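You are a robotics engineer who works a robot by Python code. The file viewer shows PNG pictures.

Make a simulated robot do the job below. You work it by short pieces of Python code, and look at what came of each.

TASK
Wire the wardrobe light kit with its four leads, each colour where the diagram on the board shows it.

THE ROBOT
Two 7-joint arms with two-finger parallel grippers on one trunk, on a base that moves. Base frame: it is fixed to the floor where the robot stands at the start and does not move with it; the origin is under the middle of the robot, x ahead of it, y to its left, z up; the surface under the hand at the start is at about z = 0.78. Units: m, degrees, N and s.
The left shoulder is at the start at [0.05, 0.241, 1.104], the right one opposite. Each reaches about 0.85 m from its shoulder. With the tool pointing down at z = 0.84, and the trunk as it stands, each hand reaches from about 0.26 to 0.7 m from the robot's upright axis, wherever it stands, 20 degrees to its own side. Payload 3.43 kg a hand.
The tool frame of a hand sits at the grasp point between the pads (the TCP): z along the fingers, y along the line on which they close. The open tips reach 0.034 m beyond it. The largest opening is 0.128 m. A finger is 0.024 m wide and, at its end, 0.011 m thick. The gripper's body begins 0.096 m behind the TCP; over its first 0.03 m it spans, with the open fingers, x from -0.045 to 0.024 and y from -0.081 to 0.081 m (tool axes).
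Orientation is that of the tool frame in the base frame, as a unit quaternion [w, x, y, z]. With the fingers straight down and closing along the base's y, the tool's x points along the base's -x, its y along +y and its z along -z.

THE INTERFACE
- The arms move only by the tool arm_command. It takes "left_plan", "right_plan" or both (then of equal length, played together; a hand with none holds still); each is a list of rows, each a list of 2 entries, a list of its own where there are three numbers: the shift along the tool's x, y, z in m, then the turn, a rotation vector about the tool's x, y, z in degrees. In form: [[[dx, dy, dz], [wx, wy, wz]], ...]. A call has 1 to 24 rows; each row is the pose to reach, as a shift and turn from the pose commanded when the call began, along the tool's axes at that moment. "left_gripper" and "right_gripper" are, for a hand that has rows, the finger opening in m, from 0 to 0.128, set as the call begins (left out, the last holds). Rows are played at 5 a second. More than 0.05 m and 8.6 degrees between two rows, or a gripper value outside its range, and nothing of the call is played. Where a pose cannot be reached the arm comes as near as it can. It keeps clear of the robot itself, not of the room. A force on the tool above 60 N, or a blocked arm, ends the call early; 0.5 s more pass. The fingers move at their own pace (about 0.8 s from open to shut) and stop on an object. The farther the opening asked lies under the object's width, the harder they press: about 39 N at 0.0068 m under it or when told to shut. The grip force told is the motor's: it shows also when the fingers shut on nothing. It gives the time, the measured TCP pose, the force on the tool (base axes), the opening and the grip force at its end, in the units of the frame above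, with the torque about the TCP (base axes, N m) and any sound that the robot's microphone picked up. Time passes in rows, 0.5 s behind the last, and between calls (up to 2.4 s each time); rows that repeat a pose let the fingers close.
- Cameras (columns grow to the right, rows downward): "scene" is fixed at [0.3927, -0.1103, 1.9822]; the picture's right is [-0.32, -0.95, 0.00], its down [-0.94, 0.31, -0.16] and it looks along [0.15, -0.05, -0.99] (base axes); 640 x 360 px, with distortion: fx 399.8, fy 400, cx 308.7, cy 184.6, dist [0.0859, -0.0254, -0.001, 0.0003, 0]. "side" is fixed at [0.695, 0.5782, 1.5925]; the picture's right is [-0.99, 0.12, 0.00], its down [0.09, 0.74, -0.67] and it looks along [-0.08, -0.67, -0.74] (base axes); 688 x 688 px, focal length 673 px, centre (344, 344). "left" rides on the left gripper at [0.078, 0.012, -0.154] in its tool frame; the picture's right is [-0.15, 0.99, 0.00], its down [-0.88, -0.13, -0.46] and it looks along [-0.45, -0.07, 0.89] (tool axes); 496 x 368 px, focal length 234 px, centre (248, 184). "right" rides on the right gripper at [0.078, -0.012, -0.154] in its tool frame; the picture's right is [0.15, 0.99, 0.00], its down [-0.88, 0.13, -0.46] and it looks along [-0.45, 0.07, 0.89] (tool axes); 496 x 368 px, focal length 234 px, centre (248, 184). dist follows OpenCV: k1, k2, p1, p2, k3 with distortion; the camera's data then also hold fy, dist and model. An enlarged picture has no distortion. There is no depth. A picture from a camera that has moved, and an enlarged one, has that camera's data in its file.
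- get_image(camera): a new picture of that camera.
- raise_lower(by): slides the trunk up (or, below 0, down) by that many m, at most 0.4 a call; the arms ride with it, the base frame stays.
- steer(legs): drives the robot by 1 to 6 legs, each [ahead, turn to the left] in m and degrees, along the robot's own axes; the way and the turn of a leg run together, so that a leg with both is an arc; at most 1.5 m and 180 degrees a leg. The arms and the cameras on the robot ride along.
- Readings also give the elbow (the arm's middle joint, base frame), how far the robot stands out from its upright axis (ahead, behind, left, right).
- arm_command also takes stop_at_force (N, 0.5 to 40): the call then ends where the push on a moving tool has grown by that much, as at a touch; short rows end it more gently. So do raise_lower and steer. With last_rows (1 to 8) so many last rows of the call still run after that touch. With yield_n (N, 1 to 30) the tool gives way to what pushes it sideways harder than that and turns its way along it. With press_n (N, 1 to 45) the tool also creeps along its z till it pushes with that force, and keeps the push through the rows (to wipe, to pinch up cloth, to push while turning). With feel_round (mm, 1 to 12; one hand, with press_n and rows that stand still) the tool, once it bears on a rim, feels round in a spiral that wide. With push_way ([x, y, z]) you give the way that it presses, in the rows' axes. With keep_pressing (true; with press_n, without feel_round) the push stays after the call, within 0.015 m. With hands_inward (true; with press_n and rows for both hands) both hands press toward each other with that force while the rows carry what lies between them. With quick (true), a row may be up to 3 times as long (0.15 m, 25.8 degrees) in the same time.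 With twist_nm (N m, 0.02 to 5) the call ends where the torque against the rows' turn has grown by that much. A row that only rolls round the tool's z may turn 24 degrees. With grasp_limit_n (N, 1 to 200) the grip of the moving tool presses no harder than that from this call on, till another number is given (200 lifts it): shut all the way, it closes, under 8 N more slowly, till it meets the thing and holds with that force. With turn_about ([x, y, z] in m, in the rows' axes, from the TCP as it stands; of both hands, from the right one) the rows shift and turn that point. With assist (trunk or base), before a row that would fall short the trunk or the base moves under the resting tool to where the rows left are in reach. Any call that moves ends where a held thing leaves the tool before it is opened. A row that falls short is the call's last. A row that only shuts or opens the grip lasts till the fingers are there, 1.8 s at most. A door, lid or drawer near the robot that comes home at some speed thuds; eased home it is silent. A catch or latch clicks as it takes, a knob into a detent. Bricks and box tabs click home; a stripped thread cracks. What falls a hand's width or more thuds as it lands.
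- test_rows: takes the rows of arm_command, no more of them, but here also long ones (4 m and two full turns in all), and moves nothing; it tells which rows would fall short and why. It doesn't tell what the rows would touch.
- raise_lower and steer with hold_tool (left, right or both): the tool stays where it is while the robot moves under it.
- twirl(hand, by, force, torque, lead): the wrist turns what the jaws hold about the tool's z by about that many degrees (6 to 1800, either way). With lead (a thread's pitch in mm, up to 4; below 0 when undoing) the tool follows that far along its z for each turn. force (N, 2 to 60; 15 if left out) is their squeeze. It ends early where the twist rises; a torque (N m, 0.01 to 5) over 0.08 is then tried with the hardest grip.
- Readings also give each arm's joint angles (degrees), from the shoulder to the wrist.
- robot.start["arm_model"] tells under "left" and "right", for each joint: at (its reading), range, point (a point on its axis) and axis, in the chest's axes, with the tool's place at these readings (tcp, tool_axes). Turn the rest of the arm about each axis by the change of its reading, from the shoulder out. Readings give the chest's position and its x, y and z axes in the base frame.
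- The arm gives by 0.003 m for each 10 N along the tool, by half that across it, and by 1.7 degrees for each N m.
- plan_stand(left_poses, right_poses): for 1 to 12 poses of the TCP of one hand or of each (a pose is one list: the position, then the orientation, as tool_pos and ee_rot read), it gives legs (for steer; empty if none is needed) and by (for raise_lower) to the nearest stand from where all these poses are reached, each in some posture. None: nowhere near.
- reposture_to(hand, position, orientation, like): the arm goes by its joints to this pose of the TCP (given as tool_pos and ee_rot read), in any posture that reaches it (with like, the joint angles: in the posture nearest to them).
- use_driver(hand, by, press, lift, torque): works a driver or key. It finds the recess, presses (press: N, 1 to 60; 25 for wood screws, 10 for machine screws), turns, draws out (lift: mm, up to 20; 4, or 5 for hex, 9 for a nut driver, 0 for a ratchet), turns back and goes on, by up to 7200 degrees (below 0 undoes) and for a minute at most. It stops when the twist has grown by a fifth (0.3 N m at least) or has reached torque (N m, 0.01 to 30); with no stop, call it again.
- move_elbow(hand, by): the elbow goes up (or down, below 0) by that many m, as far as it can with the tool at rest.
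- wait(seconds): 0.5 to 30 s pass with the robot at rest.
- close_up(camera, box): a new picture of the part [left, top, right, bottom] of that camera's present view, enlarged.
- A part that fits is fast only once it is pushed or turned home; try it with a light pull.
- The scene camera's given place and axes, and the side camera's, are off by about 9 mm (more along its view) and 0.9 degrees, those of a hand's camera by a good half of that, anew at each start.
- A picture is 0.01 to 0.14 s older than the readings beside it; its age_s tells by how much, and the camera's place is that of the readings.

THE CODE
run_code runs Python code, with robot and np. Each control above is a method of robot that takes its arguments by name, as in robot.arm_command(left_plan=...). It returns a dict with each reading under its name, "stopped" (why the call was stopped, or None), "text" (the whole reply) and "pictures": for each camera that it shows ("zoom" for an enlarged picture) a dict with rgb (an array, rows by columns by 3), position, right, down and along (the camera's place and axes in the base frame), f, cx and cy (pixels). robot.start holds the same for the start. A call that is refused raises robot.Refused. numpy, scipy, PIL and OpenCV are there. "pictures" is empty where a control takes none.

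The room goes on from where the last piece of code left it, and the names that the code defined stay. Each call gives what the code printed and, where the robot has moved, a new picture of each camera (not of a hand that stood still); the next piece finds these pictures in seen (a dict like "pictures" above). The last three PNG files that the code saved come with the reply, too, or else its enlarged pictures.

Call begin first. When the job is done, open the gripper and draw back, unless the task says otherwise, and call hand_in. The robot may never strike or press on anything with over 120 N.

Request:
begin()

```text
The code runs in /workdir/runs/start0.
t: 0.0
left_tool_pos: [0.3728, 0.02, 1.1676]
left_ee_rot: [0.0, 0.0, 1.0, 0.001]
left_contact_force: [0.1, 0.5, -0.2]
left_torque: [0.0, 0.03, -0.03]
left_grip_width: 0.128
left_finger_force: 0.1
left_joint angles: [121.0, 11.0, -73.0, 80.2, -61.0, 115.2, -99.4]
left_elbow: [0.3114, 0.2795, 1.2675]
right_tool_pos: [0.3312, -0.2901, 1.1528]
right_ee_rot: [-0.001, 0.0, 1.0, 0.0]
right_contact_force: [-0.1, -0.1, 0.0]
right_torque: [0.0, 0.0, -0.01]
right_grip_width: 0.1282
right_finger_force: 0.0
right_joint angles: [-6.0, 134.0, 37.3, 104.9, 140.1, -99.2, 36.9]
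right_elbow: [0.0884, -0.4562, 1.323]
trunk travel left (down, up): [-0.275, 0.126]
robot x, y, heading: [0.0018, 0.0, -0.0]
stands out: [0.417, 0.28, 0.348, 0.531]
chest position: [0.0, 0.0003, 1.1031]
chest axes: [[1.0, 0.0, 0.0], [0.0, 1.0, 0.0], [0.0, 0.0, 1.0]]
at 0 s; pictures: scene, right, left, side
```

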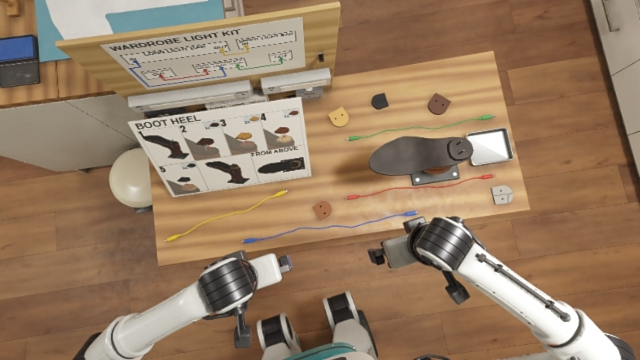

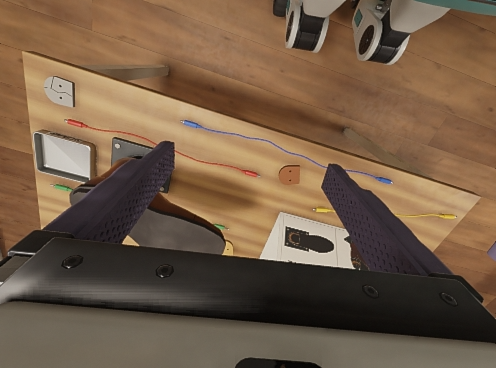

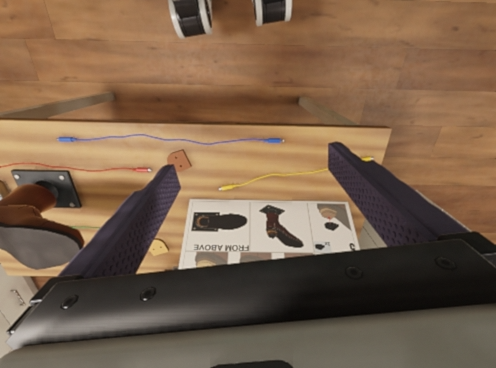

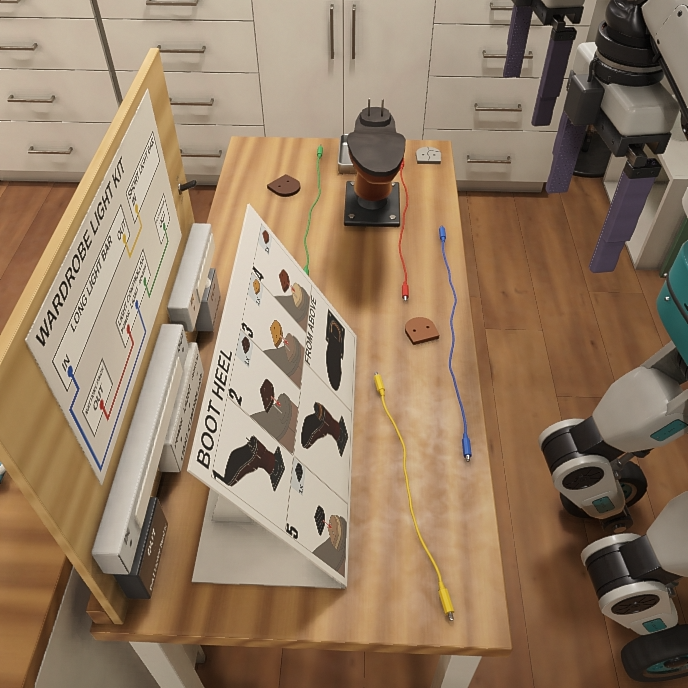

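```python
import json
print({k:v for k,v in robot.start.items() if k not in('pictures','text')})
from PIL import Image
def save(p,name):
    Image.fromarray(np.asarray(p['rgb']).astype(np.uint8)).save(name)
r=robot.close_up(camera='scene',box=[80,0,350,150]); save(r['pictures']['zoom'],'a.png')
print({k:v for k,v in r['pictures']['zoom'].items() if k!='rgb'}, r['pictures']['zoom']['rgb'].shape)
r=robot.close_up(camera='side',box=[0,80,260,500]); save(r['pictures']['zoom'],'b.png')
r=robot.close_up(camera='side',box=[60,300,360,640]); save(r['pictures']['zoom'],'c.png')
```

```text
{'stopped': None, 't': 0.0, 'left_tool_pos': [0.3728, 0.02, 1.1676], 'left_ee_rot': [0.0, 0.0, 1.0, 0.001], 'left_contact_force': [0.1, 0.5, -0.2], 'left_torque': [0.0, 0.03, -0.03], 'left_grip_width': 0.128, 'left_finger_force': 0.1, 'left_joint angles': [121.0, 11.0, -73.0, 80.2, -61.0, 115.2, -99.4], 'left_elbow': [0.3114, 0.2795, 1.2675], 'right_tool_pos': [0.3312, -0.2901, 1.1528], 'right_ee_rot': [-0.001, 0.0, 1.0, 0.0], 'right_contact_force': [-0.1, -0.1, 0.0], 'right_torque': [0.0, 0.0, -0.01], 'right_grip_width': 0.1282, 'right_finger_force': 0.0, 'right_joint angles': [-6.0, 134.0, 37.3, 104.9, 140.1, -99.2, 36.9], 'right_elbow': [0.0884, -0.4562, 1.323], 'trunk travel left (down, up)': [-0.275, 0.126], 'robot x, y, heading': [0.0018, 0.0, -0.0], 'stands out': [0.417, 0.28, 0.348, 0.531], 'chest position': [0.0, 0.0003, 1.1031], 'chest axes': [[1.0, 0.0, 0.0], [0.0, 1.0, 0.0], [0.0, 0.0, 1.0]], 'arm_model': {'left': {'at': [120.96, 10.99, -72.98, 80.23, -60.97, 115.16, -99.42], 'range': [[-66.0, 170.0], [-23.0, 147.0], [-147.0, 147.0], [2.0, 144.0], [-164.0, 164.0], [-115.0, 115.0], [-172.0, 172.0]], 'point': [[0.05, 0.1768, 0.0], [0.05, 0.2412, 0.0], [0.1283, 0.2589, 0.047], [0.3111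, 0.2815, 0.1634], [0.3419, 0.2027, 0.2131], [0.3722, 0.0206, 0.2999], [0.3722, 0.0206, 0.2449]], 'axis': [[0.0, -1.0, 0.0], [-0.5144, 0.0, 0.8575], [-0.8418, -0.1907, -0.505], [0.5398, -0.2874, -0.7912], [-0.1486, 0.8926, -0.4256], [0.9864, 0.1642, -0.0001], [0.0, 0.0004, 1.0]], 'slides': [False, False, False, False, False, False, False], 'tcp': [0.3722, 0.0205, 0.0639], 'tool_axes': [[-1.0, -0.0005, 0.0], [-0.0005, 1.0, -0.0004], [0.0, -0.0004, -1.0]]}, 'right': {'at': [-5.96, 133.97, 37.28, 104.95, 140.12, -99.22, 36.94], 'range': [[-66.0, 170.0], [-23.0, 147.0], [-147.0, 147.0], [2.0, 144.0], [-164.0, 164.0], [-115.0, 115.0], [-172.0, 172.0]], 'point': [[0.05, -0.1767, 0.0], [0.05, -0.2411, 0.0], [0.0567, -0.3081, 0.0642], [0.0891, -0.4558, 0.2211], [0.1706, -0.4108, 0.2517], [0.3317, -0.29, 0.2845], [0.3318, -0.29, 0.2295]], 'axis': [[0.0, -1.0, 0.0], [-0.9946, 0.0, 0.1039], [0.0721, -0.7197, 0.6905], [-0.5429, 0.5525, 0.6325], [0.7898, 0.5919, 0.1609], [0.5997, -0.8003, 0.0004], [0.0008, 0.0001, -1.0]], 'slides': [False, False, False, False, False, False, False], 'tcp': [0.3319, -0.29, 0.0485], 'tool_axes': [[-1.0, 0.0016, -0.0008], [0.0016, 1.0, 0.0001], [0.0008, 0.0001, -1.0]]}}}
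{'position': array([ 0.3927, -0.1103,  1.9822]), 'right': array([-0.3174, -0.9483,  0.    ]), 'down': array([-0.9357,  0.3131, -0.1624]), 'along': array([ 0.154 , -0.0515, -0.9867]), 'f': 967.8, 'cx': 540.2, 'cy': 438.7, 'age_s': 0.018} (358, 640, 3)
at 0 s; pictures: a.png, b.png, c.png
```

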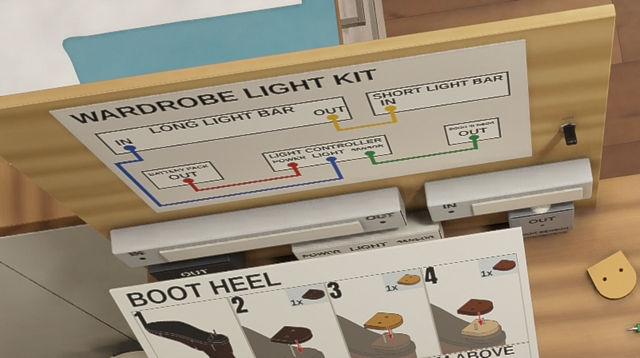

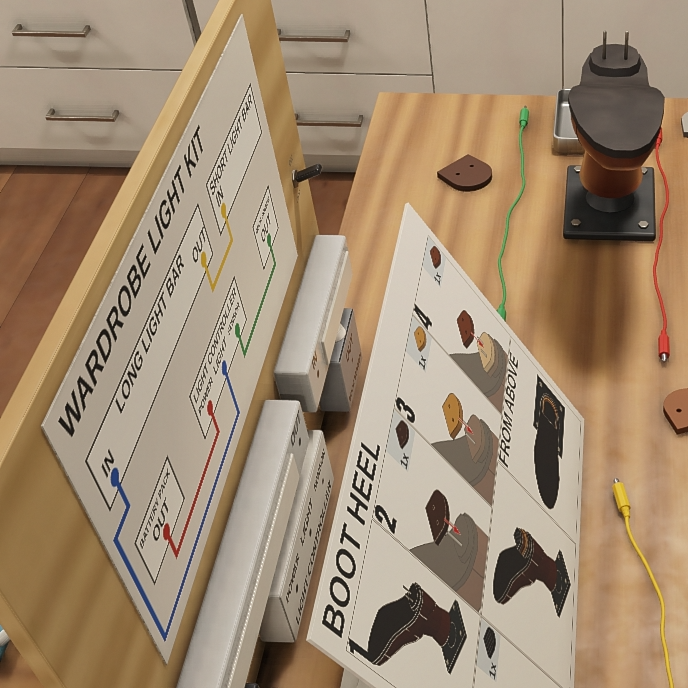

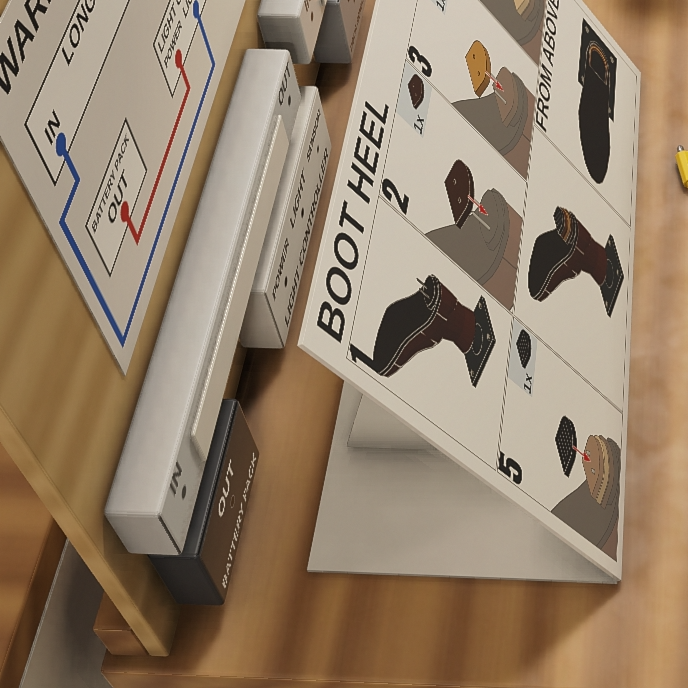

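```python
import cv2, pickle
from scipy.spatial.transform import Rotation as Rot
np.set_printoptions(precision=4,suppress=True,linewidth=160)
S=robot.start['pictures']
for k,p in S.items(): print(k,{a:b for a,b in p.items() if a!='rgb'})
def ray(p,uv):
    u,v=uv
    if p.get('dist') is not None:
        K=np.array([[p['f'],0,p['cx']],[0,p.get('fy',p['f']),p['cy']],[0,0,1.]])
        x,y=cv2.undistortPoints(np.array([[[u,v]]],float),K,np.array(p['dist'],float))[0,0]
    else:
        x,y=(u-p['cx'])/p['f'],(v-p['cy'])/p['f']
    d=x*np.array(p['right'])+y*np.array(p['down'])+np.array(p['along'])
    return np.array(p['position'],float),d/np.linalg.norm(d)
def onplane(p,uv,val,ax=2):
    o,d=ray(p,uv); return o+d*(val-o[ax])/d[ax]
def tri(obs):
    A=np.zeros((3,3));b=np.zeros(3);rs=[]
    for p,uv in obs:
        o,d=ray(p,uv);M=np.eye(3)-np.outer(d,d);A+=M;b+=M@o;rs.append((o,M))
    X=np.linalg.solve(A,b)
    return X,[round(float(np.linalg.norm(M@(X-o))),4) for o,M in rs]
def proj(p,X):
    d=np.array(X)-np.array(p['position'])
    x,y,z=d@np.array(p['right']),d@np.array(p['down']),d@np.array(p['along'])
    if p.get('dist') is not None:
        K=np.array([[p['f'],0,p['cx']],[0,p.get('fy',p['f']),p['cy']],[0,0,1.]])
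        return cv2.projectPoints(np.array([[x,y,z]],float),np.zeros(3),np.zeros(3),K,np.array(p['dist'],float))[0][0,0]
    return np.array([p['cx']+p['f']*x/z,p['cy']+p['f']*y/z])
sc,sd=S['scene'],S['side']
pts={'card top L':((128,122),(188,471)),'card top R':((301,97),(249,204)),'card bot L':((173,197),(346,587)),'card bot R':((311,176),(356,333)),
'table nearL':((159,265),(511,650)),'table near R':((529,209),(451,139)),'table far R':((493,51),(230,137)),
'board top R':((340,2),(157,48)),
'diag TL':((100,45),(27,341)),'diag TR':((303,17),(148,91)),'diag BL':((146,88),(102,483)),'diag BR':((305,66),(181,235)),
'yellow L':((170,239),(447,603)),'yellow R':((282,193),(379,383)),'blue L':((249,241),(466,448)),'blue R':((410,213),(442,233)),'red L':((352,197),(405,291)),'green R':((487,117),(320,151))}
for k,(a,b) in pts.items(): print(k,*tri([(sc,a),(sd,b)]))
```

```text
scene {'position': array([ 0.3927, -0.1103,  1.9822]), 'right': array([-0.3174, -0.9483,  0.    ]), 'down': array([-0.9357,  0.3131, -0.1624]), 'along': array([ 0.154 , -0.0515, -0.9867]), 'f': 399.8, 'cx': 308.7, 'cy': 184.6, 'fy': 400.0, 'dist': array([ 0.0859, -0.0254, -0.001 ,  0.0003,  0.    ]), 'model': 'radial', 'age_s': 0.018}
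right {'position': array([ 0.2553, -0.3009,  1.3067]), 'right': array([-0.1447,  0.9895, -0.0002]), 'down': array([0.8798, 0.1287, 0.4575]), 'along': array([ 0.4527,  0.066 , -0.8892]), 'f': 234.1, 'cx': 248.0, 'cy': 184.0, 'age_s': 0.046}
left {'position': array([0.2938, 0.0306, 1.3219]), 'right': array([ 0.1455,  0.9894, -0.0008]), 'down': array([ 0.8806, -0.1291,  0.456 ]), 'along': array([ 0.451 , -0.0671, -0.89  ]), 'f': 234.1, 'cx': 248.0, 'cy': 184.0, 'age_s': 0.027}
side {'position': array([0.695 , 0.5782, 1.5925]), 'right': array([-0.9931,  0.117 ,  0.    ]), 'down': array([ 0.0867,  0.7359, -0.6716]), 'along': array([-0.0786, -0.667 , -0.7409]), 'f': 673.4, 'cx': 344.0, 'cy': 344.0, 'age_s': 0.034}
card top L [0.8159 0.2107 1.0269] [0.0118, 0.0118]
card top R [ 0.7453 -0.209   1.0322] [0.0105, 0.0105]
card bot L [0.6649 0.2347 0.7644] [0.0134, 0.0134]
card bot R [ 0.5946 -0.185   0.775 ] [0.0101, 0.0101]
table nearL [0.482  0.3301 0.7615] [0.0153, 0.0153]
table near R [ 0.2967 -0.7702  0.766 ] [0.0076, 0.0076]
table far R [ 0.8022 -0.8738  0.7468] [0.0082, 0.0082]
board top R [ 0.8468 -0.333   1.2026] [0.0123, 0.0123]
diag TL [0.9236 0.1671 1.181 ] [0.0106, 0.0106]
diag TR [ 0.8547 -0.2538  1.1824] [0.0101, 0.0101]
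diag BL [0.9244 0.1663 0.9518] [0.0133, 0.0133]
diag BR [ 0.8555 -0.2558  0.9512] [0.0108, 0.0108]
yellow L [0.5452 0.2735 0.7758] [0.0126, 0.0126]
yellow R [ 0.5728 -0.0835  0.765 ] [0.0118, 0.0118]
blue L [0.4663 0.055  0.7697] [0.0112, 0.0112]
blue R [ 0.3937 -0.4321  0.7708] [0.0093, 0.0093]
red L [ 0.494  -0.2832  0.7678] [0.0104, 0.0104]
green R [ 0.6001 -0.7664  0.7609] [0.0094, 0.0094]
at 0 s; pictures: none, as the robot has not moved
```

```python
def zoom(cam,box,name=None):
    r=robot.close_up(camera=cam,box=[int(round(b)) for b in box]); p=r['pictures']['zoom']
    if name: save(p,name)
    return p
z1=zoom('side',[390,540,505,655],'a.png')
z2=zoom('side',[80,440,360,660],'b.png')
z3=zoom('side',[140,170,280,360],'c.png')
```

```text
at 0 s; pictures: a.png, b.png, c.png
```

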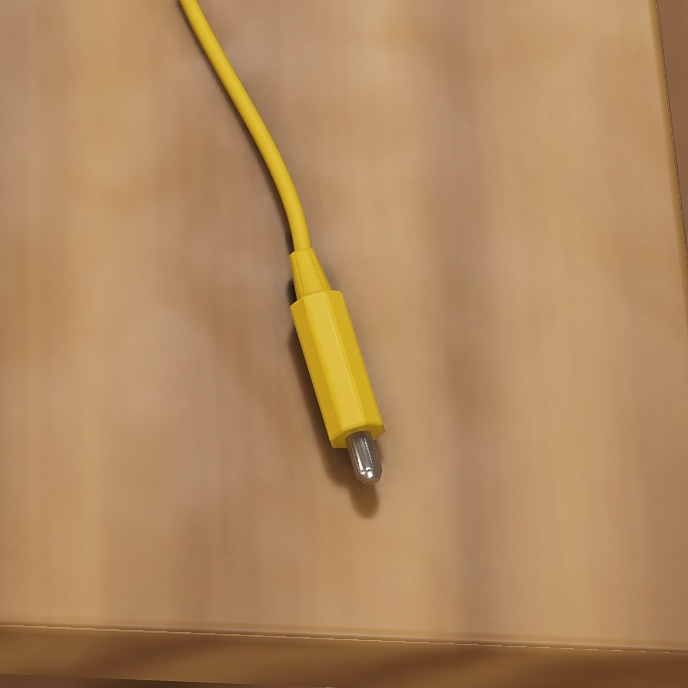

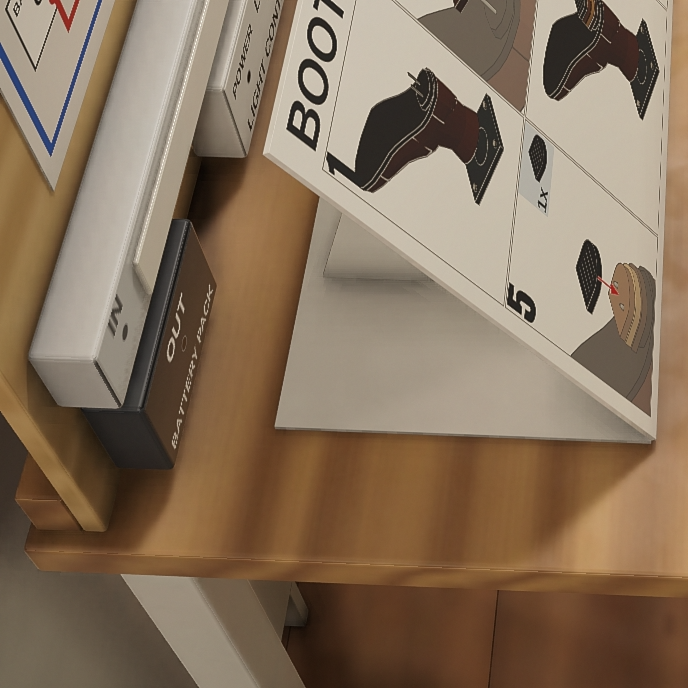

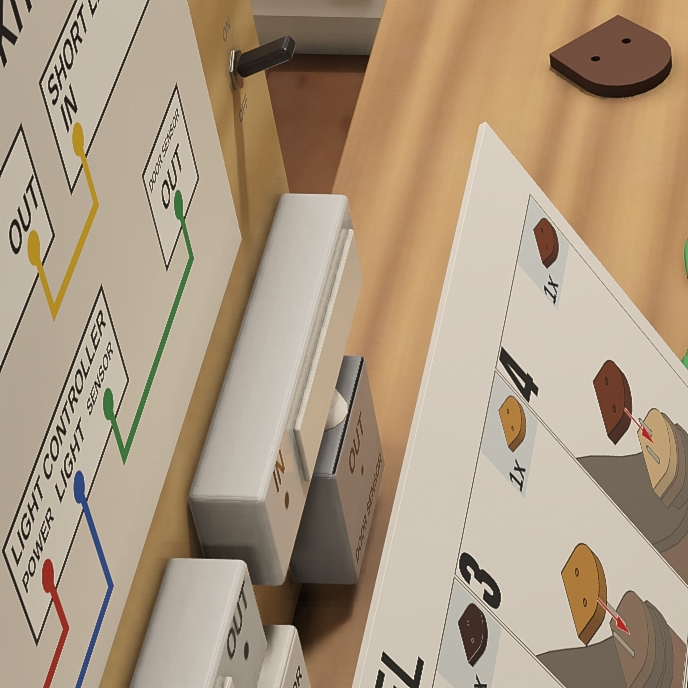

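```python
from scipy.spatial.transform import Slerp
ST=dict(robot.start)
def upd(r):
    for k,v in r.items():
        if k not in('pictures','text'): ST[k]=v
    return r
def q2R(q): return Rot.from_quat([q[1],q[2],q[3],q[0]]).as_matrix()
def R2q(R):
    q=Rot.from_matrix(R).as_quat(); return [float(q[3]),float(q[0]),float(q[1]),float(q[2])]
def pose(h): return np.array(ST[h+'_tool_pos'],float),q2R(ST[h+'_ee_rot'])
R0=np.diag([-1.,1,-1])
def Rz(a): return Rot.from_euler('z',a,degrees=True).as_matrix()
def Ry(a): return Rot.from_euler('y',a,degrees=True).as_matrix()
def Rx(a): return Rot.from_euler('x',a,degrees=True).as_matrix()
def ori(yaw,tilt,roll=0): return Rz(yaw)@Rx(roll)@Ry(-tilt)@R0   # tilt>0: fingers point forward
TA=-9.3
def T2B(p): return Rz(TA)@np.array(p,float)
def B2T(p): return Rz(-TA)@np.array(p,float)
def mkrows(p0,Ra,way,step=0.03,ang=6.0):
    rows=[];pp,Rp=p0,Ra
    for p,R in way:
        p=np.array(p,float)
        rv=Rot.from_matrix(Rp.T@R).as_rotvec()
        n=max(1,int(np.ceil(np.linalg.norm(p-pp)/step)),int(np.ceil(np.degrees(np.linalg.norm(rv))/ang)))
        for i in range(1,n+1):
            rows.append((pp+(p-pp)*i/n,Rp@Rot.from_rotvec(rv*i/n).as_matrix()))
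        pp,Rp=p,R
    return rows
def rel(p0,Ra,rows):
    return [[(Ra.T@(p-p0)).tolist(),np.degrees(Rot.from_matrix(Ra.T@R).as_rotvec()).tolist()] for p,R in rows]
def brief(h):
    p,R=pose(h)
    return f"t={ST['t']} {h} T{B2T(p)} F{B2T(ST[h+'_contact_force'])} tq{ST[h+'_torque']} w={ST[h+'_grip_width']} gf={ST[h+'_finger_force']} elbT{B2T(ST[h+'_elbow'])} j={ST[h+'_joint angles']}"
def path(h,way,grip=None,step=0.03,ang=6.0,quiet=False,**kw):
    p0,Ra=pose(h); rows=mkrows(p0,Ra,way,step,ang)
    while rows:
        ch,rows=rows[:24],rows[24:]
        p0,Ra=pose(h)
        a={h+'_plan':rel(p0,Ra,ch)}
        if grip is not None: a[h+'_gripper']=grip
        r=upd(robot.arm_command(**a,**kw))
        if r['stopped']:
            print('STOPPED',r['stopped']); break
    p,R=pose(h)
    e=np.linalg.norm(p-way[-1][0]); ea=np.degrees(np.linalg.norm(Rot.from_matrix(R.T@way[-1][1]).as_rotvec()))
    if not quiet or e>0.003 or ea>1.5: print(brief(h),'err %.4f %.1f'%(e,ea))
    return r
def move(h,p,R=None,**kw):
    if R is None: R=pose(h)[1]
    return path(h,[(np.array(p,float),R)],**kw)
def test(h,way):
    p0,Ra=pose(h)
    r=robot.test_rows(**{h+'_plan':rel(p0,Ra,[(np.array(p,float),R) for p,R in way])}); return r['text']
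print(test('right',[(T2B([0.5,-0.25,1.12]),ori(TA,20))]))
print(test('left',[(T2B([0.5,0.2,1.12]),ori(TA,20))]))
for k,uv in {'brown near':(322,210),'yel heel':(339,117),'blk heel':(380,101),'brn heel':(439,104),'greenL':(354,139),'greenR':(487,117),'redL':(352,197),'redR':(486,177),'blueL':(249,241),'blueR':(410,213),'yelL':(170,239),'yelR':(282,193),'tNL':(159,265),'tNR':(529,209),'tFR':(493,51),'plate':(412,186),'plate2':(459,179)}.items():
    print(k,B2T(onplane(sc,uv,0.78)))
```

```text
every row is in reach
every row is in reach
brown near [ 0.5177 -0.1042  0.78  ]
yel heel [ 0.7967 -0.2046  0.78  ]
blk heel [ 0.8268 -0.34    0.78  ]
brn heel [ 0.7864 -0.5178  0.78  ]
greenL [ 0.7194 -0.2384  0.78  ]
greenR [ 0.7206 -0.6521  0.78  ]
redL [ 0.5421 -0.2004  0.78  ]
redR [ 0.538  -0.6073  0.78  ]
blueL [0.4615 0.1251 0.78  ]
blueR [ 0.467  -0.3627  0.78  ]
yelL [0.5055 0.3529 0.78  ]
yelR [0.5881 0.0072 0.78  ]
tNL [0.4362 0.3912 0.78  ]
tNR [ 0.4244 -0.7065  0.78  ]
tFR [ 0.9273 -0.7163  0.78  ]
plate [ 0.5463 -0.3851  0.78  ]
plate2 [ 0.5448 -0.5276  0.78  ]
at 0 s; pictures: scene, side
```

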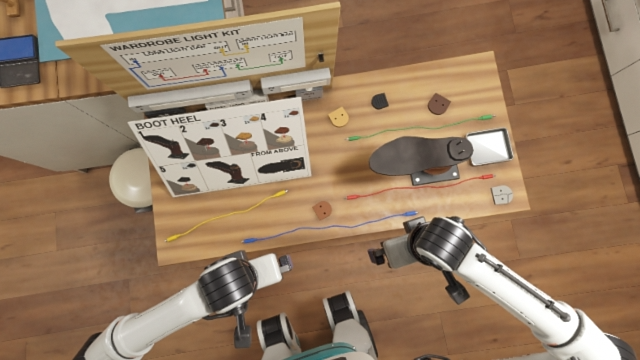

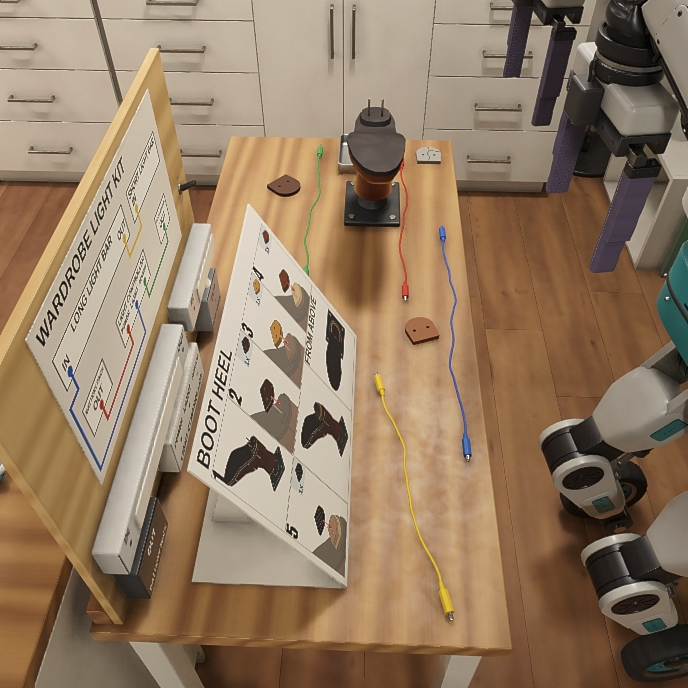

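```python
def repost(h,p,R,like=None):
    a=dict(hand=h,position=[float(x) for x in p],orientation=R2q(R))
    if like is not None: a['like']=[float(x) for x in like]
    r=upd(robot.reposture_to(**a)); print(r['stopped'],brief(h)); return r
r=repost('left',T2B([0.42,0.33,1.15]),ori(TA-10,35))
print(r['text'])
r=move('right',T2B([0.47,-0.18,1.15]),ori(TA+20,35))
print(r['text'])
```

```text
None t=2.3 left T[0.4202 0.3308 1.1501] F[1.8087 0.0935 0.2   ] tq[0.02, -0.01, 0.04] w=0.128 gf=0.0 elbT[0.0857 0.5295 1.2067] j=[131.3, 63.3, -92.1, 110.1, -77.2, 85.4, -149.2]
t: 2.3
left_tool_pos: [0.4681, 0.2586, 1.1501]
left_ee_rot: [0.295, 0.16, 0.94, -0.052]
left_contact_force: [1.8, -0.2, 0.2]
left_torque: [0.02, -0.01, 0.04]
left_grip_width: 0.128
left_finger_force: 0.0
left_joint angles: [131.3, 63.3, -92.1, 110.1, -77.2, 85.4, -149.2]
left_elbow: [0.1701, 0.5087, 1.2067]
right_tool_pos: [0.3312, -0.2901, 1.1528]
right_ee_rot: [0.0, 0.0, 1.0, 0.0]
right_contact_force: [-0.8, 0.2, 0.3]
right_torque: [-0.03, 0.02, 0.02]
right_grip_width: 0.1282
right_finger_force: 0.0
right_joint angles: [-5.9, 134.0, 37.3, 104.8, 140.2, -99.4, 36.9]
right_elbow: [0.0891, -0.4553, 1.3257]
trunk travel left (down, up): [-0.275, 0.126]
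robot x, y, heading: [0.0018, 0.0, -0.0]
stands out: [0.52, 0.28, 0.572, 0.53]
chest position: [0.0003, -0.0005, 1.102]
chest axes: [[1.0, 0.0, 0.0], [0.0, 1.0, 0.0], [0.0, 0.0, 1.0]]
t=4.2 right T[ 0.4719 -0.1794  1.1493] F[ 0.5938  0.7052 -0.5   ] tq[-0.01, -0.02, -0.02] w=0.1282 gf=0.2 elbT[ 0.1584 -0.4614  1.2997] j=[-5.3, 127.7, 38.9, 117.4, 117.1, -67.0, 37.9] err 0.0021 0.4
t: 4.2
left_tool_pos: [0.468, 0.2581, 1.1502]
left_ee_rot: [0.295, 0.16, 0.941, -0.051]
left_contact_force: [0.7, 0.2, -0.9]
left_torque: [0.01, 0.01, 0.0]
left_grip_width: 0.128
left_finger_force: 0.1
left_joint angles: [131.4, 63.1, -92.2, 110.0, -77.2, 85.4, -149.1]
left_elbow: [0.1696, 0.5106, 1.2042]
right_tool_pos: [0.4367, -0.2533, 1.1493]
right_ee_rot: [0.298, -0.086, 0.95, 0.029]
right_contact_force: [0.7, 0.6, -0.5]
right_torque: [-0.01, -0.02, -0.02]
right_grip_width: 0.1282
right_finger_force: 0.2
right_joint angles: [-5.3, 127.7, 38.9, 117.4, 117.1, -67.0, 37.9]
right_elbow: [0.0818, -0.4809, 1.2997]
right joints allow a turn about the tool's z of: [150.0, -210.0]
trunk travel left (down, up): [-0.275, 0.126]
robot x, y, heading: [0.0018, 0.0, -0.0]
stands out: [0.519, 0.28, 0.572, 0.553]
chest position: [0.0003, -0.0006, 1.1021]
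chest axes: [[1.0, 0.0, 0.0], [0.0, 1.0, 0.0001], [0.0, -0.0001, 1.0]]
at 4 s; pictures: scene, right, left, side
```

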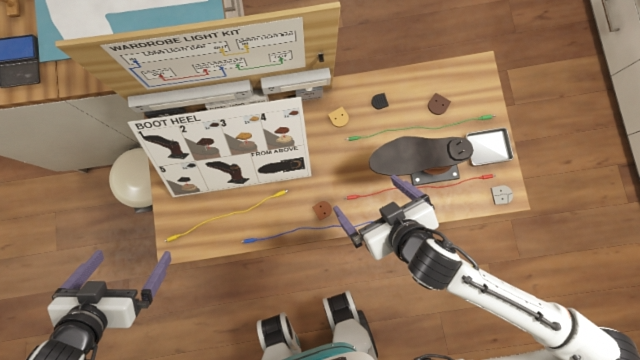

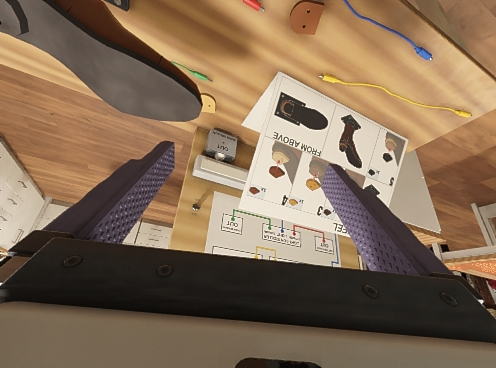

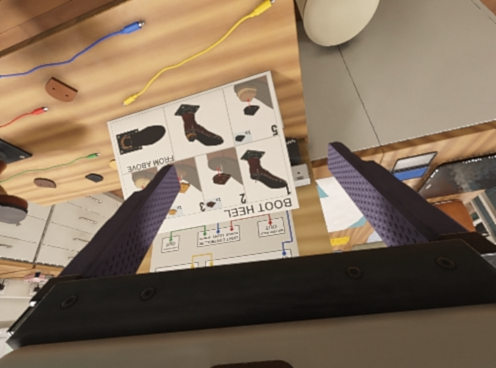

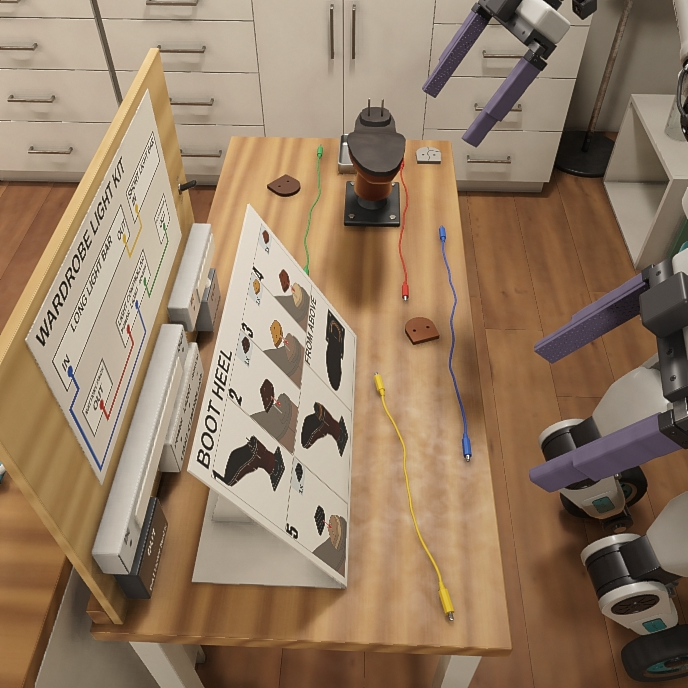

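```python
CAMN={}
for h in('left','right'):
    p,R=np.array(robot.start[h+'_tool_pos']),q2R(robot.start[h+'_ee_rot']); c=S[h]
    CAMN[h]=(R.T@(c['position']-p),R.T@np.stack([c['right'],c['down'],c['along']],1))
    print(h,CAMN[h])
def hold(h,n=2,**kw):
    return upd(robot.arm_command(**{h+'_plan':[[[0,0,0],[0,0,0]]]*n},**kw))
def getim(cam):
    return robot.get_image(camera=cam)['pictures'][cam]
cardT=np.array([[0.771,0.340,1.035],[0.771,-0.086,1.035],[0.618,-0.086,0.78],[0.618,0.340,0.78]])
cardB=np.array([T2B(x) for x in cardT])
def boxaround(p,pts,m=10,W=496,H=368):
    uv=np.array([proj(p,x) for x in pts]); lo=np.maximum(uv.min(0)-m,0); hi=np.minimum(uv.max(0)+m,[W,H]); return [lo[0],lo[1],hi[0],hi[1]]
def lookpose(h,target,yaw,pitch,roll,dist):
    # viewing ray of pixel (248,110) has heading yaw (table frame), pitch below horizon
    tc,Rc=CAMN[h]
    d=Rc@np.array([0,-74/234.,1]); d/=np.linalg.norm(d)
    w=Rz(TA+yaw)@np.array([np.cos(np.radians(pitch)),0,-np.sin(np.radians(pitch))])
    Rn=ori(TA+yaw,90-pitch-42); dn=Rn@d
    ax=np.cross(dn,w); Rn=Rot.from_rotvec(ax/np.linalg.norm(ax)*np.arccos(dn@w)).as_matrix()@Rn
    Rn=Rot.from_rotvec(w*np.radians(roll)).as_matrix()@Rn
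    return np.array(target)-w*dist-Rn@tc,Rn
C0=cardB.mean(0)
cands={'right':[(35,40,0,0.5),(10,40,0,0.42),(10,42,40,0.45),(10,42,-40,0.45),(25,58,0,0.5),(0,25,0,0.42),(40,35,25,0.45)],
'left':[(-35,40,0,0.5),(-10,40,0,0.42),(-10,42,40,0.45),(-10,42,-40,0.45),(-25,58,0,0.5),(0,25,0,0.42),(-40,35,-25,0.45)]}
for h in cands:
    for c in cands[h]:
        p,R=lookpose(h,C0,*c)
        tips=[B2T(p+R@np.array([0,s*0.07,0.034])) for s in(1,-1)]
        print(h,c,B2T(p),tips,test(h,[(p,R)])[:150])
```

```text
left (array([ 0.079 ,  0.0109, -0.1543]), array([[-0.1455, -0.8806, -0.451 ],
       [ 0.9894, -0.1282, -0.0689],
       [ 0.0028, -0.4563,  0.8899]]))
right (array([ 0.0762, -0.0108, -0.1537]), array([[ 0.1447, -0.8789, -0.4545],
       [ 0.9895,  0.1287,  0.066 ],
       [ 0.0005, -0.4593,  0.8883]]))
right (35, 40, 0, 0.5) [0.5063 0.0031 1.1608] [array([0.4859, 0.0733, 1.1342]), array([ 0.5635, -0.0432,  1.1356])] every row is in reach
right (10, 40, 0, 0.42) [0.5319 0.1049 1.1094] [array([0.5431, 0.1772, 1.0828]), array([0.5642, 0.0388, 1.0842])] right hand would fall short: row 1 (row 1: joint 2 at its end (1 is at the shoulder); short by 0.127 m and 5.0 degrees; another posture of the arm rea
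right (10, 42, 40, 0.45) [0.5179 0.0687 1.1296] [array([0.5605, 0.1335, 1.1362]), array([0.5168, 0.0176, 1.071 ])] right hand would fall short: row 1 (row 1: joint 2 at its end (1 is at the shoulder); short by 0.073 m and 14.0 degrees; another posture of the arm re
right (10, 42, -40, 0.45) [0.5014 0.1302 1.1234] [array([0.4866, 0.178 , 1.0638]), array([0.5616, 0.0817, 1.1324])] right hand would fall short: row 1 (row 1: joint 2 at its end (1 is at the shoulder); short by 0.162 m and 18.0 degrees; another posture of the arm re
right (25, 58, 0, 0.5) [0.5685 0.0754 1.2181] [array([0.5522, 0.1442, 1.1854]), array([0.6089, 0.0162, 1.1878])] right hand would fall short: row 1 (row 1: joint 2 at its end (1 is at the shoulder); short by 0.135 m and 6.0 degrees; another posture of the arm rea
right (0, 25, 0, 0.42) [0.4839 0.1335 1.0601] [array([0.5135, 0.2027, 1.0405]), array([0.5101, 0.0627, 1.041 ])] right hand would fall short: row 1 (row 1: joint 2 at its end (1 is at the shoulder); short by 0.161 m and 15.0 degrees; another posture of the arm re
right (40, 35, 25, 0.45) [ 0.5458 -0.0172  1.11  ] [array([0.5369, 0.0601, 1.1099]), array([ 0.5897, -0.0607,  1.0627])] every row is in reach
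left (-35, 40, 0, 0.5) [0.5088 0.2497 1.1629] [array([0.566 , 0.2961, 1.1378]), array([0.4887, 0.1794, 1.1362])] every row is in reach
left (-10, 40, 0, 0.42) [0.5347 0.1491 1.1114] [array([0.5669, 0.2153, 1.0864]), array([0.5462, 0.0769, 1.0848])] every row is in reach
left (-10, 42, 40, 0.45) [0.5035 0.1217 1.125 ] [array([0.5637, 0.1702, 1.1342]), array([0.489 , 0.0738, 1.0654])] every row is in reach
left (-10, 42, -40, 0.45) [0.5204 0.1873 1.1307] [array([0.5192, 0.2386, 1.0722]), array([0.5633, 0.1227, 1.1372])] every row is in reach
left (-25, 58, 0, 0.5) [0.5717 0.1776 1.2191] [array([0.6121, 0.2369, 1.189 ]), array([0.5556, 0.1089, 1.1864])] left hand would fall short: row 1 (row 1: joint 7 at its end (1 is at the shoulder); short by 0.006 m and 1.0 degrees; another posture of the arm reac
left (0, 25, 0, 0.42) [0.486  0.121  1.0628] [array([0.5121, 0.1918, 1.0438]), array([0.5159, 0.0519, 1.0432])] every row is in reach
left (-40, 35, -25, 0.45) [0.5488 0.2712 1.1119] [array([0.5926, 0.3148, 1.0646]), array([0.5402, 0.1938, 1.1117])] every row is in reach
at 4 s; pictures: scene, side
```

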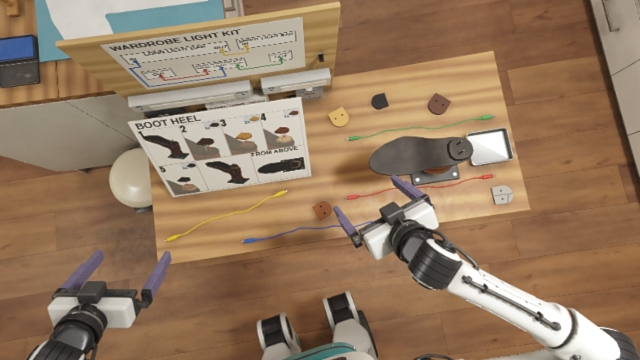

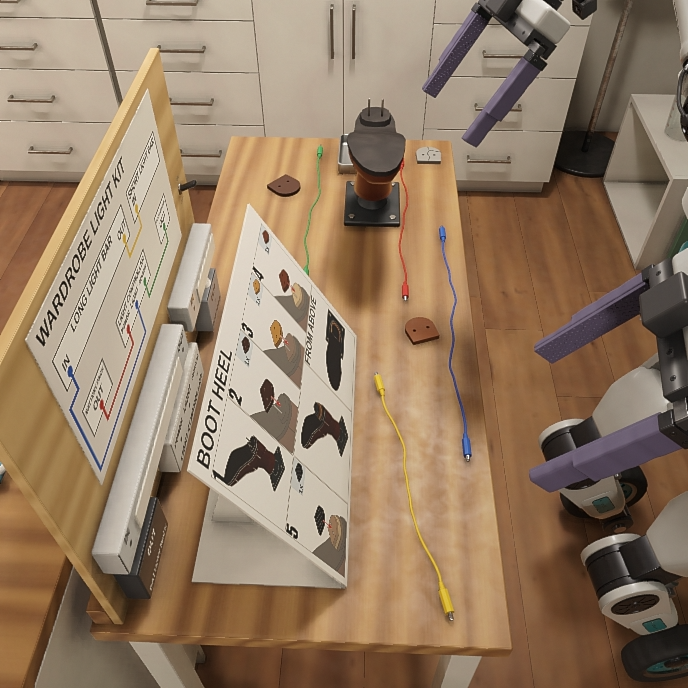

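```python
VIEWS=[]
def rec(h,pts):
    r=hold(h,2)
    p=getim(h)
    z=zoom(h,boxaround(p,pts))
    tp,tR=pose(h)
    VIEWS.append(dict(h=h,full=p,z=z,tp=tp,tR=tR))
    Rc=np.stack([p['right'],p['down'],p['along']],1)
    print('  cam in tool',tR.T@(p['position']-tp),np.degrees(Rot.from_matrix(CAMN[h][1].T@tR.T@Rc).as_rotvec()),z['rgb'].shape,z['f'])
for c in [(-35,40,0,0.5),(-40,35,-25,0.45),(-10,42,-40,0.45),(-10,40,0,0.42),(0,25,0,0.42),(-10,42,40,0.45),(-22,55,5,0.5)]:
    p,R=lookpose('left',C0,*c); move('left',p,R); rec('left',cardB)
save(VIEWS[-1]['z'],'a.png');save(VIEWS[3]['z'],'b.png')
move('left',T2B([0.42,0.38,1.15]),ori(TA-10,35))
```

```text
t=5.6 left T[0.5072 0.2475 1.163 ] F[-0.4271  0.1327 -0.2   ] tq[-0.01, 0.0, 0.01] w=0.128 gf=0.1 elbT[0.1706 0.4935 1.2029] j=[115.4, 48.5, -80.5, 93.6, -75.9, 76.6, -172.4] err 0.0027 0.2
  cam in tool [ 0.0782  0.0118 -0.1531] [0.2214 0.1737 0.1091] (368, 496, 3) 400.6
t=7.4 left T[0.5507 0.2705 1.1116] F[-0.2459  0.2637 -0.5   ] tq[0.0, 0.02, -0.04] w=0.128 gf=0.0 elbT[0.1751 0.5022 1.1595] j=[104.7, 50.6, -79.9, 85.8, -69.7, 67.6, -167.7] err 0.0021 0.3
  cam in tool [ 0.0783  0.0107 -0.1544] [-0.094   0.0133  0.1965] (368, 496, 3) 418.1
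t=9.6 left T[0.5209 0.1894 1.1303] F[-0.3947 -0.0646  0.2   ] tq[0.01, -0.01, 0.02] w=0.128 gf=0.2 elbT[0.1998 0.4652 1.2267] j=[119.4, 40.0, -89.0, 100.8, -87.9, 72.5, -95.4] err 0.0022 0.3
  cam in tool [ 0.0773  0.0116 -0.1553] [0.0662 0.1975 0.1737] (368, 496, 3) 357.4
t=11.8 left T[0.5329 0.1486 1.1114] F[ 0.2135 -0.0664  0.5   ] tq[0.0, 0.0, 0.0] w=0.128 gf=0.1 elbT[0.2247 0.4252 1.245 ] j=[120.4, 30.2, -93.1, 100.1, -95.2, 73.7, -124.6] err 0.0018 0.3
  cam in tool [ 0.0773  0.0109 -0.1559] [0.0663 0.1862 0.1561] (368, 496, 3) 386.3
t=13.6 left T[0.4851 0.1192 1.0637] F[ 0.4271 -0.1327 -1.    ] tq[-0.02, -0.02, 0.04] w=0.128 gf=0.0 elbT[0.2394 0.4059 1.2432] j=[119.8, 26.5, -99.6, 123.7, -121.9, 79.9, -84.3] err 0.0022 0.1
  cam in tool [ 0.0784  0.0109 -0.1558] [0.0009 0.1245 0.0312] (368, 496, 3) 378.2
t=16.3 left T[0.5052 0.1238 1.1254] F[ 0.0144 -0.707   0.2   ] tq[0.0, 0.02, 0.01] w=0.128 gf=0.0 elbT[0.2209 0.3946 1.2829] j=[128.2, 24.6, -97.0, 103.5, -94.1, 76.9, -154.0] err 0.0027 0.2
  cam in tool [ 0.0774  0.0109 -0.1544] [0.1745 0.2059 0.1639] (368, 496, 3) 348.7
t=18.3 left T[0.5503 0.174  1.2098] F[-0.3641 -0.8703  0.1   ] tq[0.01, 0.0, 0.02] w=0.128 gf=0.1 elbT[0.2346 0.3599 1.2832] j=[126.6, 17.6, -90.2, 60.1, -72.7, 92.1, -168.7] err 0.0024 0.2
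  cam in tool [ 0.0761  0.01   -0.1552] [ 0.0484 -0.0905  0.1684] (368, 496, 3) 379.5
t=21.1 left T[0.4236 0.378  1.1509] F[-0.8864  0.4628 -0.4   ] tq[0.02, 0.04, 0.0] w=0.128 gf=0.1 elbT[0.0698 0.5376 1.19  ] j=[129.4, 67.6, -91.1, 105.8, -77.9, 86.8, -157.6] err 0.0042 0.2
at 21 s; pictures: scene, left, side, a.png, b.png
```

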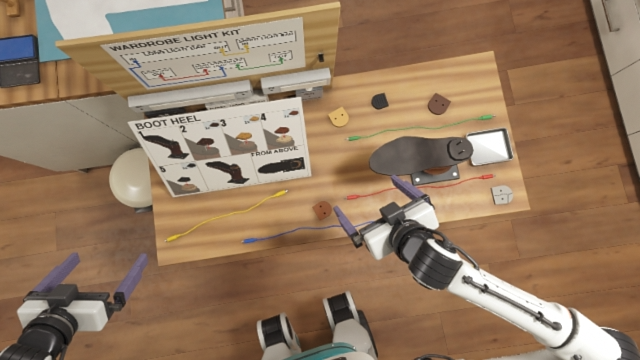

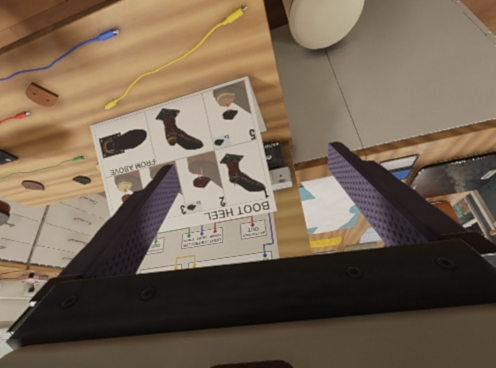

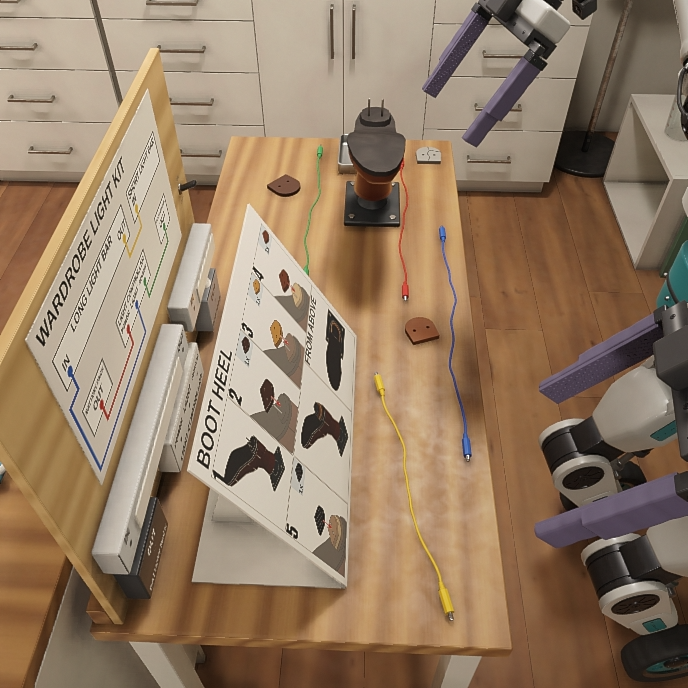

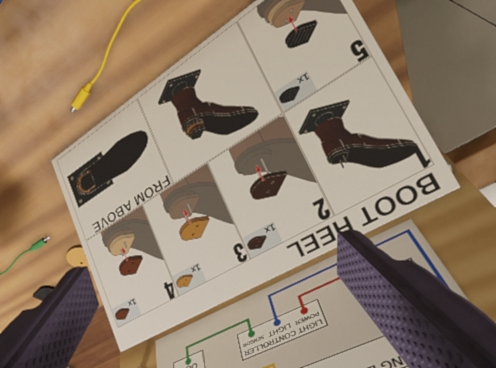

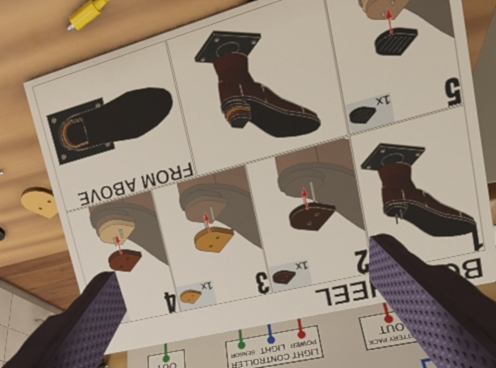

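```python
p,R=lookpose('right',C0,35,40,0,0.5)
try:
    repost('right',p,R,like=[115,48,80,93,76,76,0])
except robot.Refused as e: print(e)
for c in [(35,40,0,0.5),(40,35,25,0.45),(10,42,40,0.45),(10,40,0,0.42),(0,25,0,0.42),(10,42,-40,0.45),(22,55,-5,0.5)]:
    p,R=lookpose('right',C0,*c); print(c,test('right',[(p,R)])[:250])
```

```text
None t=27.1 right T[0.5052 0.0031 1.1608] F[ 0.524  -0.7248 -0.1   ] tq[0.01, -0.04, 0.0] w=0.1282 gf=0.1 elbT[ 0.3462 -0.3587  1.2261] j=[117.0, 36.0, -77.1, 105.2, 88.8, -84.4, 48.7]
(35, 40, 0, 0.5) every row is in reach
(40, 35, 25, 0.45) every row is in reach
(10, 42, 40, 0.45) every row is in reach
(10, 40, 0, 0.42) every row is in reach
(0, 25, 0, 0.42) every row is in reach
(10, 42, -40, 0.45) every row is in reach
(22, 55, -5, 0.5) every row is in reach
at 27 s; pictures: scene, right, side
```

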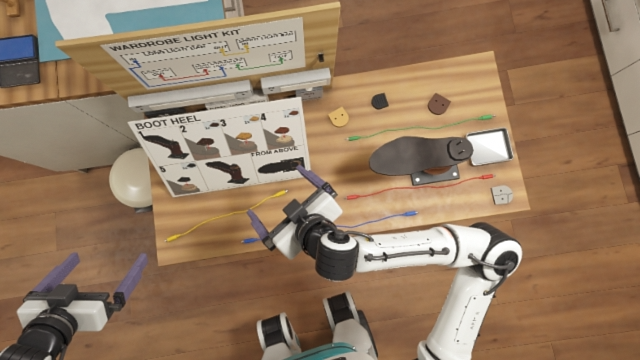

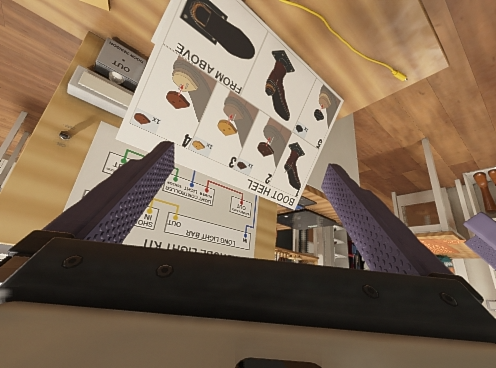

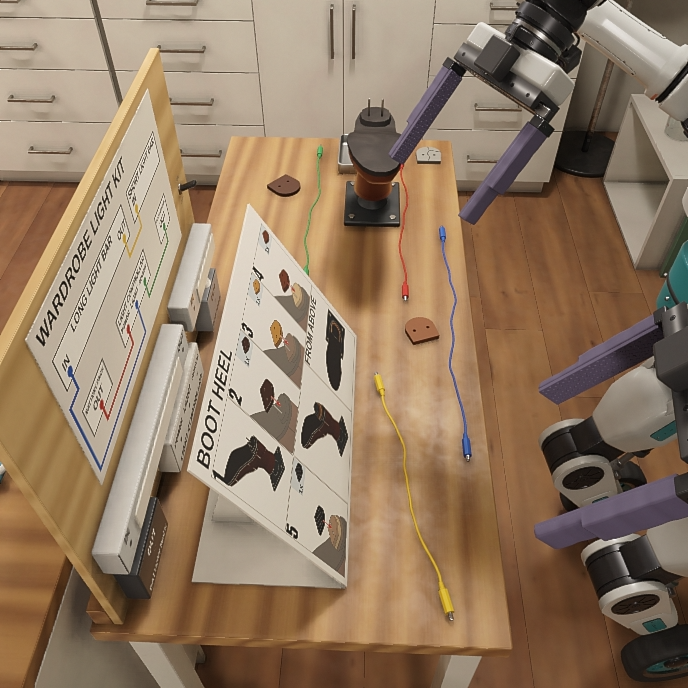

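```python
move('left',T2B([0.36,0.48,1.15]),ori(TA-5,35))
for c in [(35,40,0,0.5),(40,35,25,0.45),(10,42,40,0.45),(10,40,0,0.42),(0,25,0,0.42),(10,42,-40,0.45),(22,55,-5,0.5)]:
    p,R=lookpose('right',C0,*c); move('right',p,R); rec('right',cardB)
move('right',T2B([0.5,-0.25,1.15]),ori(TA+35,35))
for cam,W,H in(('scene',640,360),('side',688,688)):
    p=getim(cam); VIEWS.append(dict(h=cam,full=p,z=zoom(cam,boxaround(p,cardB,15,W,H))))
save(VIEWS[-2]['z'],'a.png'); save(VIEWS[-1]['z'],'b.png')
```

```text
t=28.3 left T[0.3586 0.481  1.1508] F[ 0.4559 -1.5466 -0.8   ] tq[0.03, 0.03, 0.0] w=0.128 gf=0.1 elbT[0.0033 0.5532 1.1453] j=[130.4, 82.0, -86.5, 104.4, -79.1, 96.0, -168.1] err 0.0019 0.1
t=29.1 right T[0.5068 0.0037 1.1607] F[-0.0144  0.707  -0.1   ] tq[-0.01, 0.0, 0.03] w=0.1282 gf=0.0 elbT[ 0.3434 -0.3547  1.2275] j=[117.1, 35.5, -77.2, 104.6, 88.9, -84.8, 48.2] err 0.0008 0.3
  cam in tool [ 0.0755 -0.0105 -0.1548] [ 0.292  -0.0454 -0.0815] (368, 496, 3) 398.8
t=30.8 right T[ 0.5448 -0.0183  1.1107] F[0.6908 0.1131 0.4   ] tq[0.03, -0.03, 0.02] w=0.1282 gf=0.1 elbT[ 0.3344 -0.4063  1.1718] j=[106.2, 46.8, -77.4, 108.9, 85.5, -69.4, 60.5] err 0.0016 0.3
  cam in tool [ 0.0759 -0.0101 -0.1529] [ 0.1587  0.0347 -0.1826] (368, 496, 3) 414.1
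t=33.2 right T[0.5189 0.0687 1.1276] F[-0.6262 -0.5079 -0.8   ] tq[0.0, -0.02, 0.04] w=0.1282 gf=0.1 elbT[ 0.365  -0.2672  1.2387] j=[115.9, 19.1, -82.1, 97.0, 78.5, -89.6, 116.2] err 0.0023 0.5
  cam in tool [ 0.0763 -0.0083 -0.1539] [ 0.1698  0.1411 -0.0581] (368, 496, 3) 354.5
t=35.4 right T[0.5335 0.1067 1.1101] F[ 0.0485 -0.2961 -0.8   ] tq[-0.01, 0.02, -0.01] w=0.1282 gf=0.0 elbT[ 0.3633 -0.2137  1.2466] j=[117.5, 8.8, -88.4, 87.2, 77.5, -89.7, 78.3] err 0.0025 0.4
  cam in tool [ 0.0767 -0.0119 -0.1551] [ 0.1939  0.123  -0.0185] (368, 496, 3) 384.5
t=37.2 right T[0.4807 0.1321 1.0595] F[-0.5904  0.5113  0.2   ] tq[-0.02, -0.02, 0.03] w=0.1282 gf=0.1 elbT[ 0.3514 -0.154   1.2453] j=[118.0, -2.9, -97.4, 99.0, 64.3, -97.4, 110.0] err 0.0035 0.5
  cam in tool [ 0.0746 -0.0107 -0.1544] [ 0.2196 -0.0899 -0.0541] (368, 496, 3) 379.4
t=39.9 right T[0.5031 0.1312 1.1235] F[ 0.2297 -0.1651 -0.6   ] tq[-0.01, 0.03, -0.01] w=0.1282 gf=0.0 elbT[ 0.34   -0.1642  1.275 ] j=[123.8, -0.7, -91.8, 81.5, 82.0, -94.2, 42.7] err 0.0020 0.4
  cam in tool [ 0.0755 -0.0131 -0.1554] [ 0.2433  0.1652 -0.0953] (368, 496, 3) 348.7
t=42.0 right T[0.55   0.0787 1.2111] F[0.2314 0.4432 1.    ] tq[-0.01, 0.02, 0.01] w=0.1282 gf=0.1 elbT[ 0.3416 -0.1907  1.2835] j=[124.8, 4.0, -82.6, 54.8, 95.4, -99.2, 36.6] err 0.0018 0.3
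  cam in tool [ 0.0749 -0.0109 -0.1545] [ 0.1992  0.1628 -0.0474] (368, 496, 3) 381.1
t=45.3 right T[ 0.4983 -0.2493  1.148 ] F[ 0.2459 -0.2637 -1.3   ] tq[-0.01, -0.01, -0.01] w=0.1282 gf=0.1 elbT[ 0.2304 -0.5014  1.1536] j=[113.9, 73.2, -70.4, 107.2, 103.2, -93.3, 13.6] err 0.0027 0.4
at 45 s; pictures: scene, right, left, side, a.png, b.png
```

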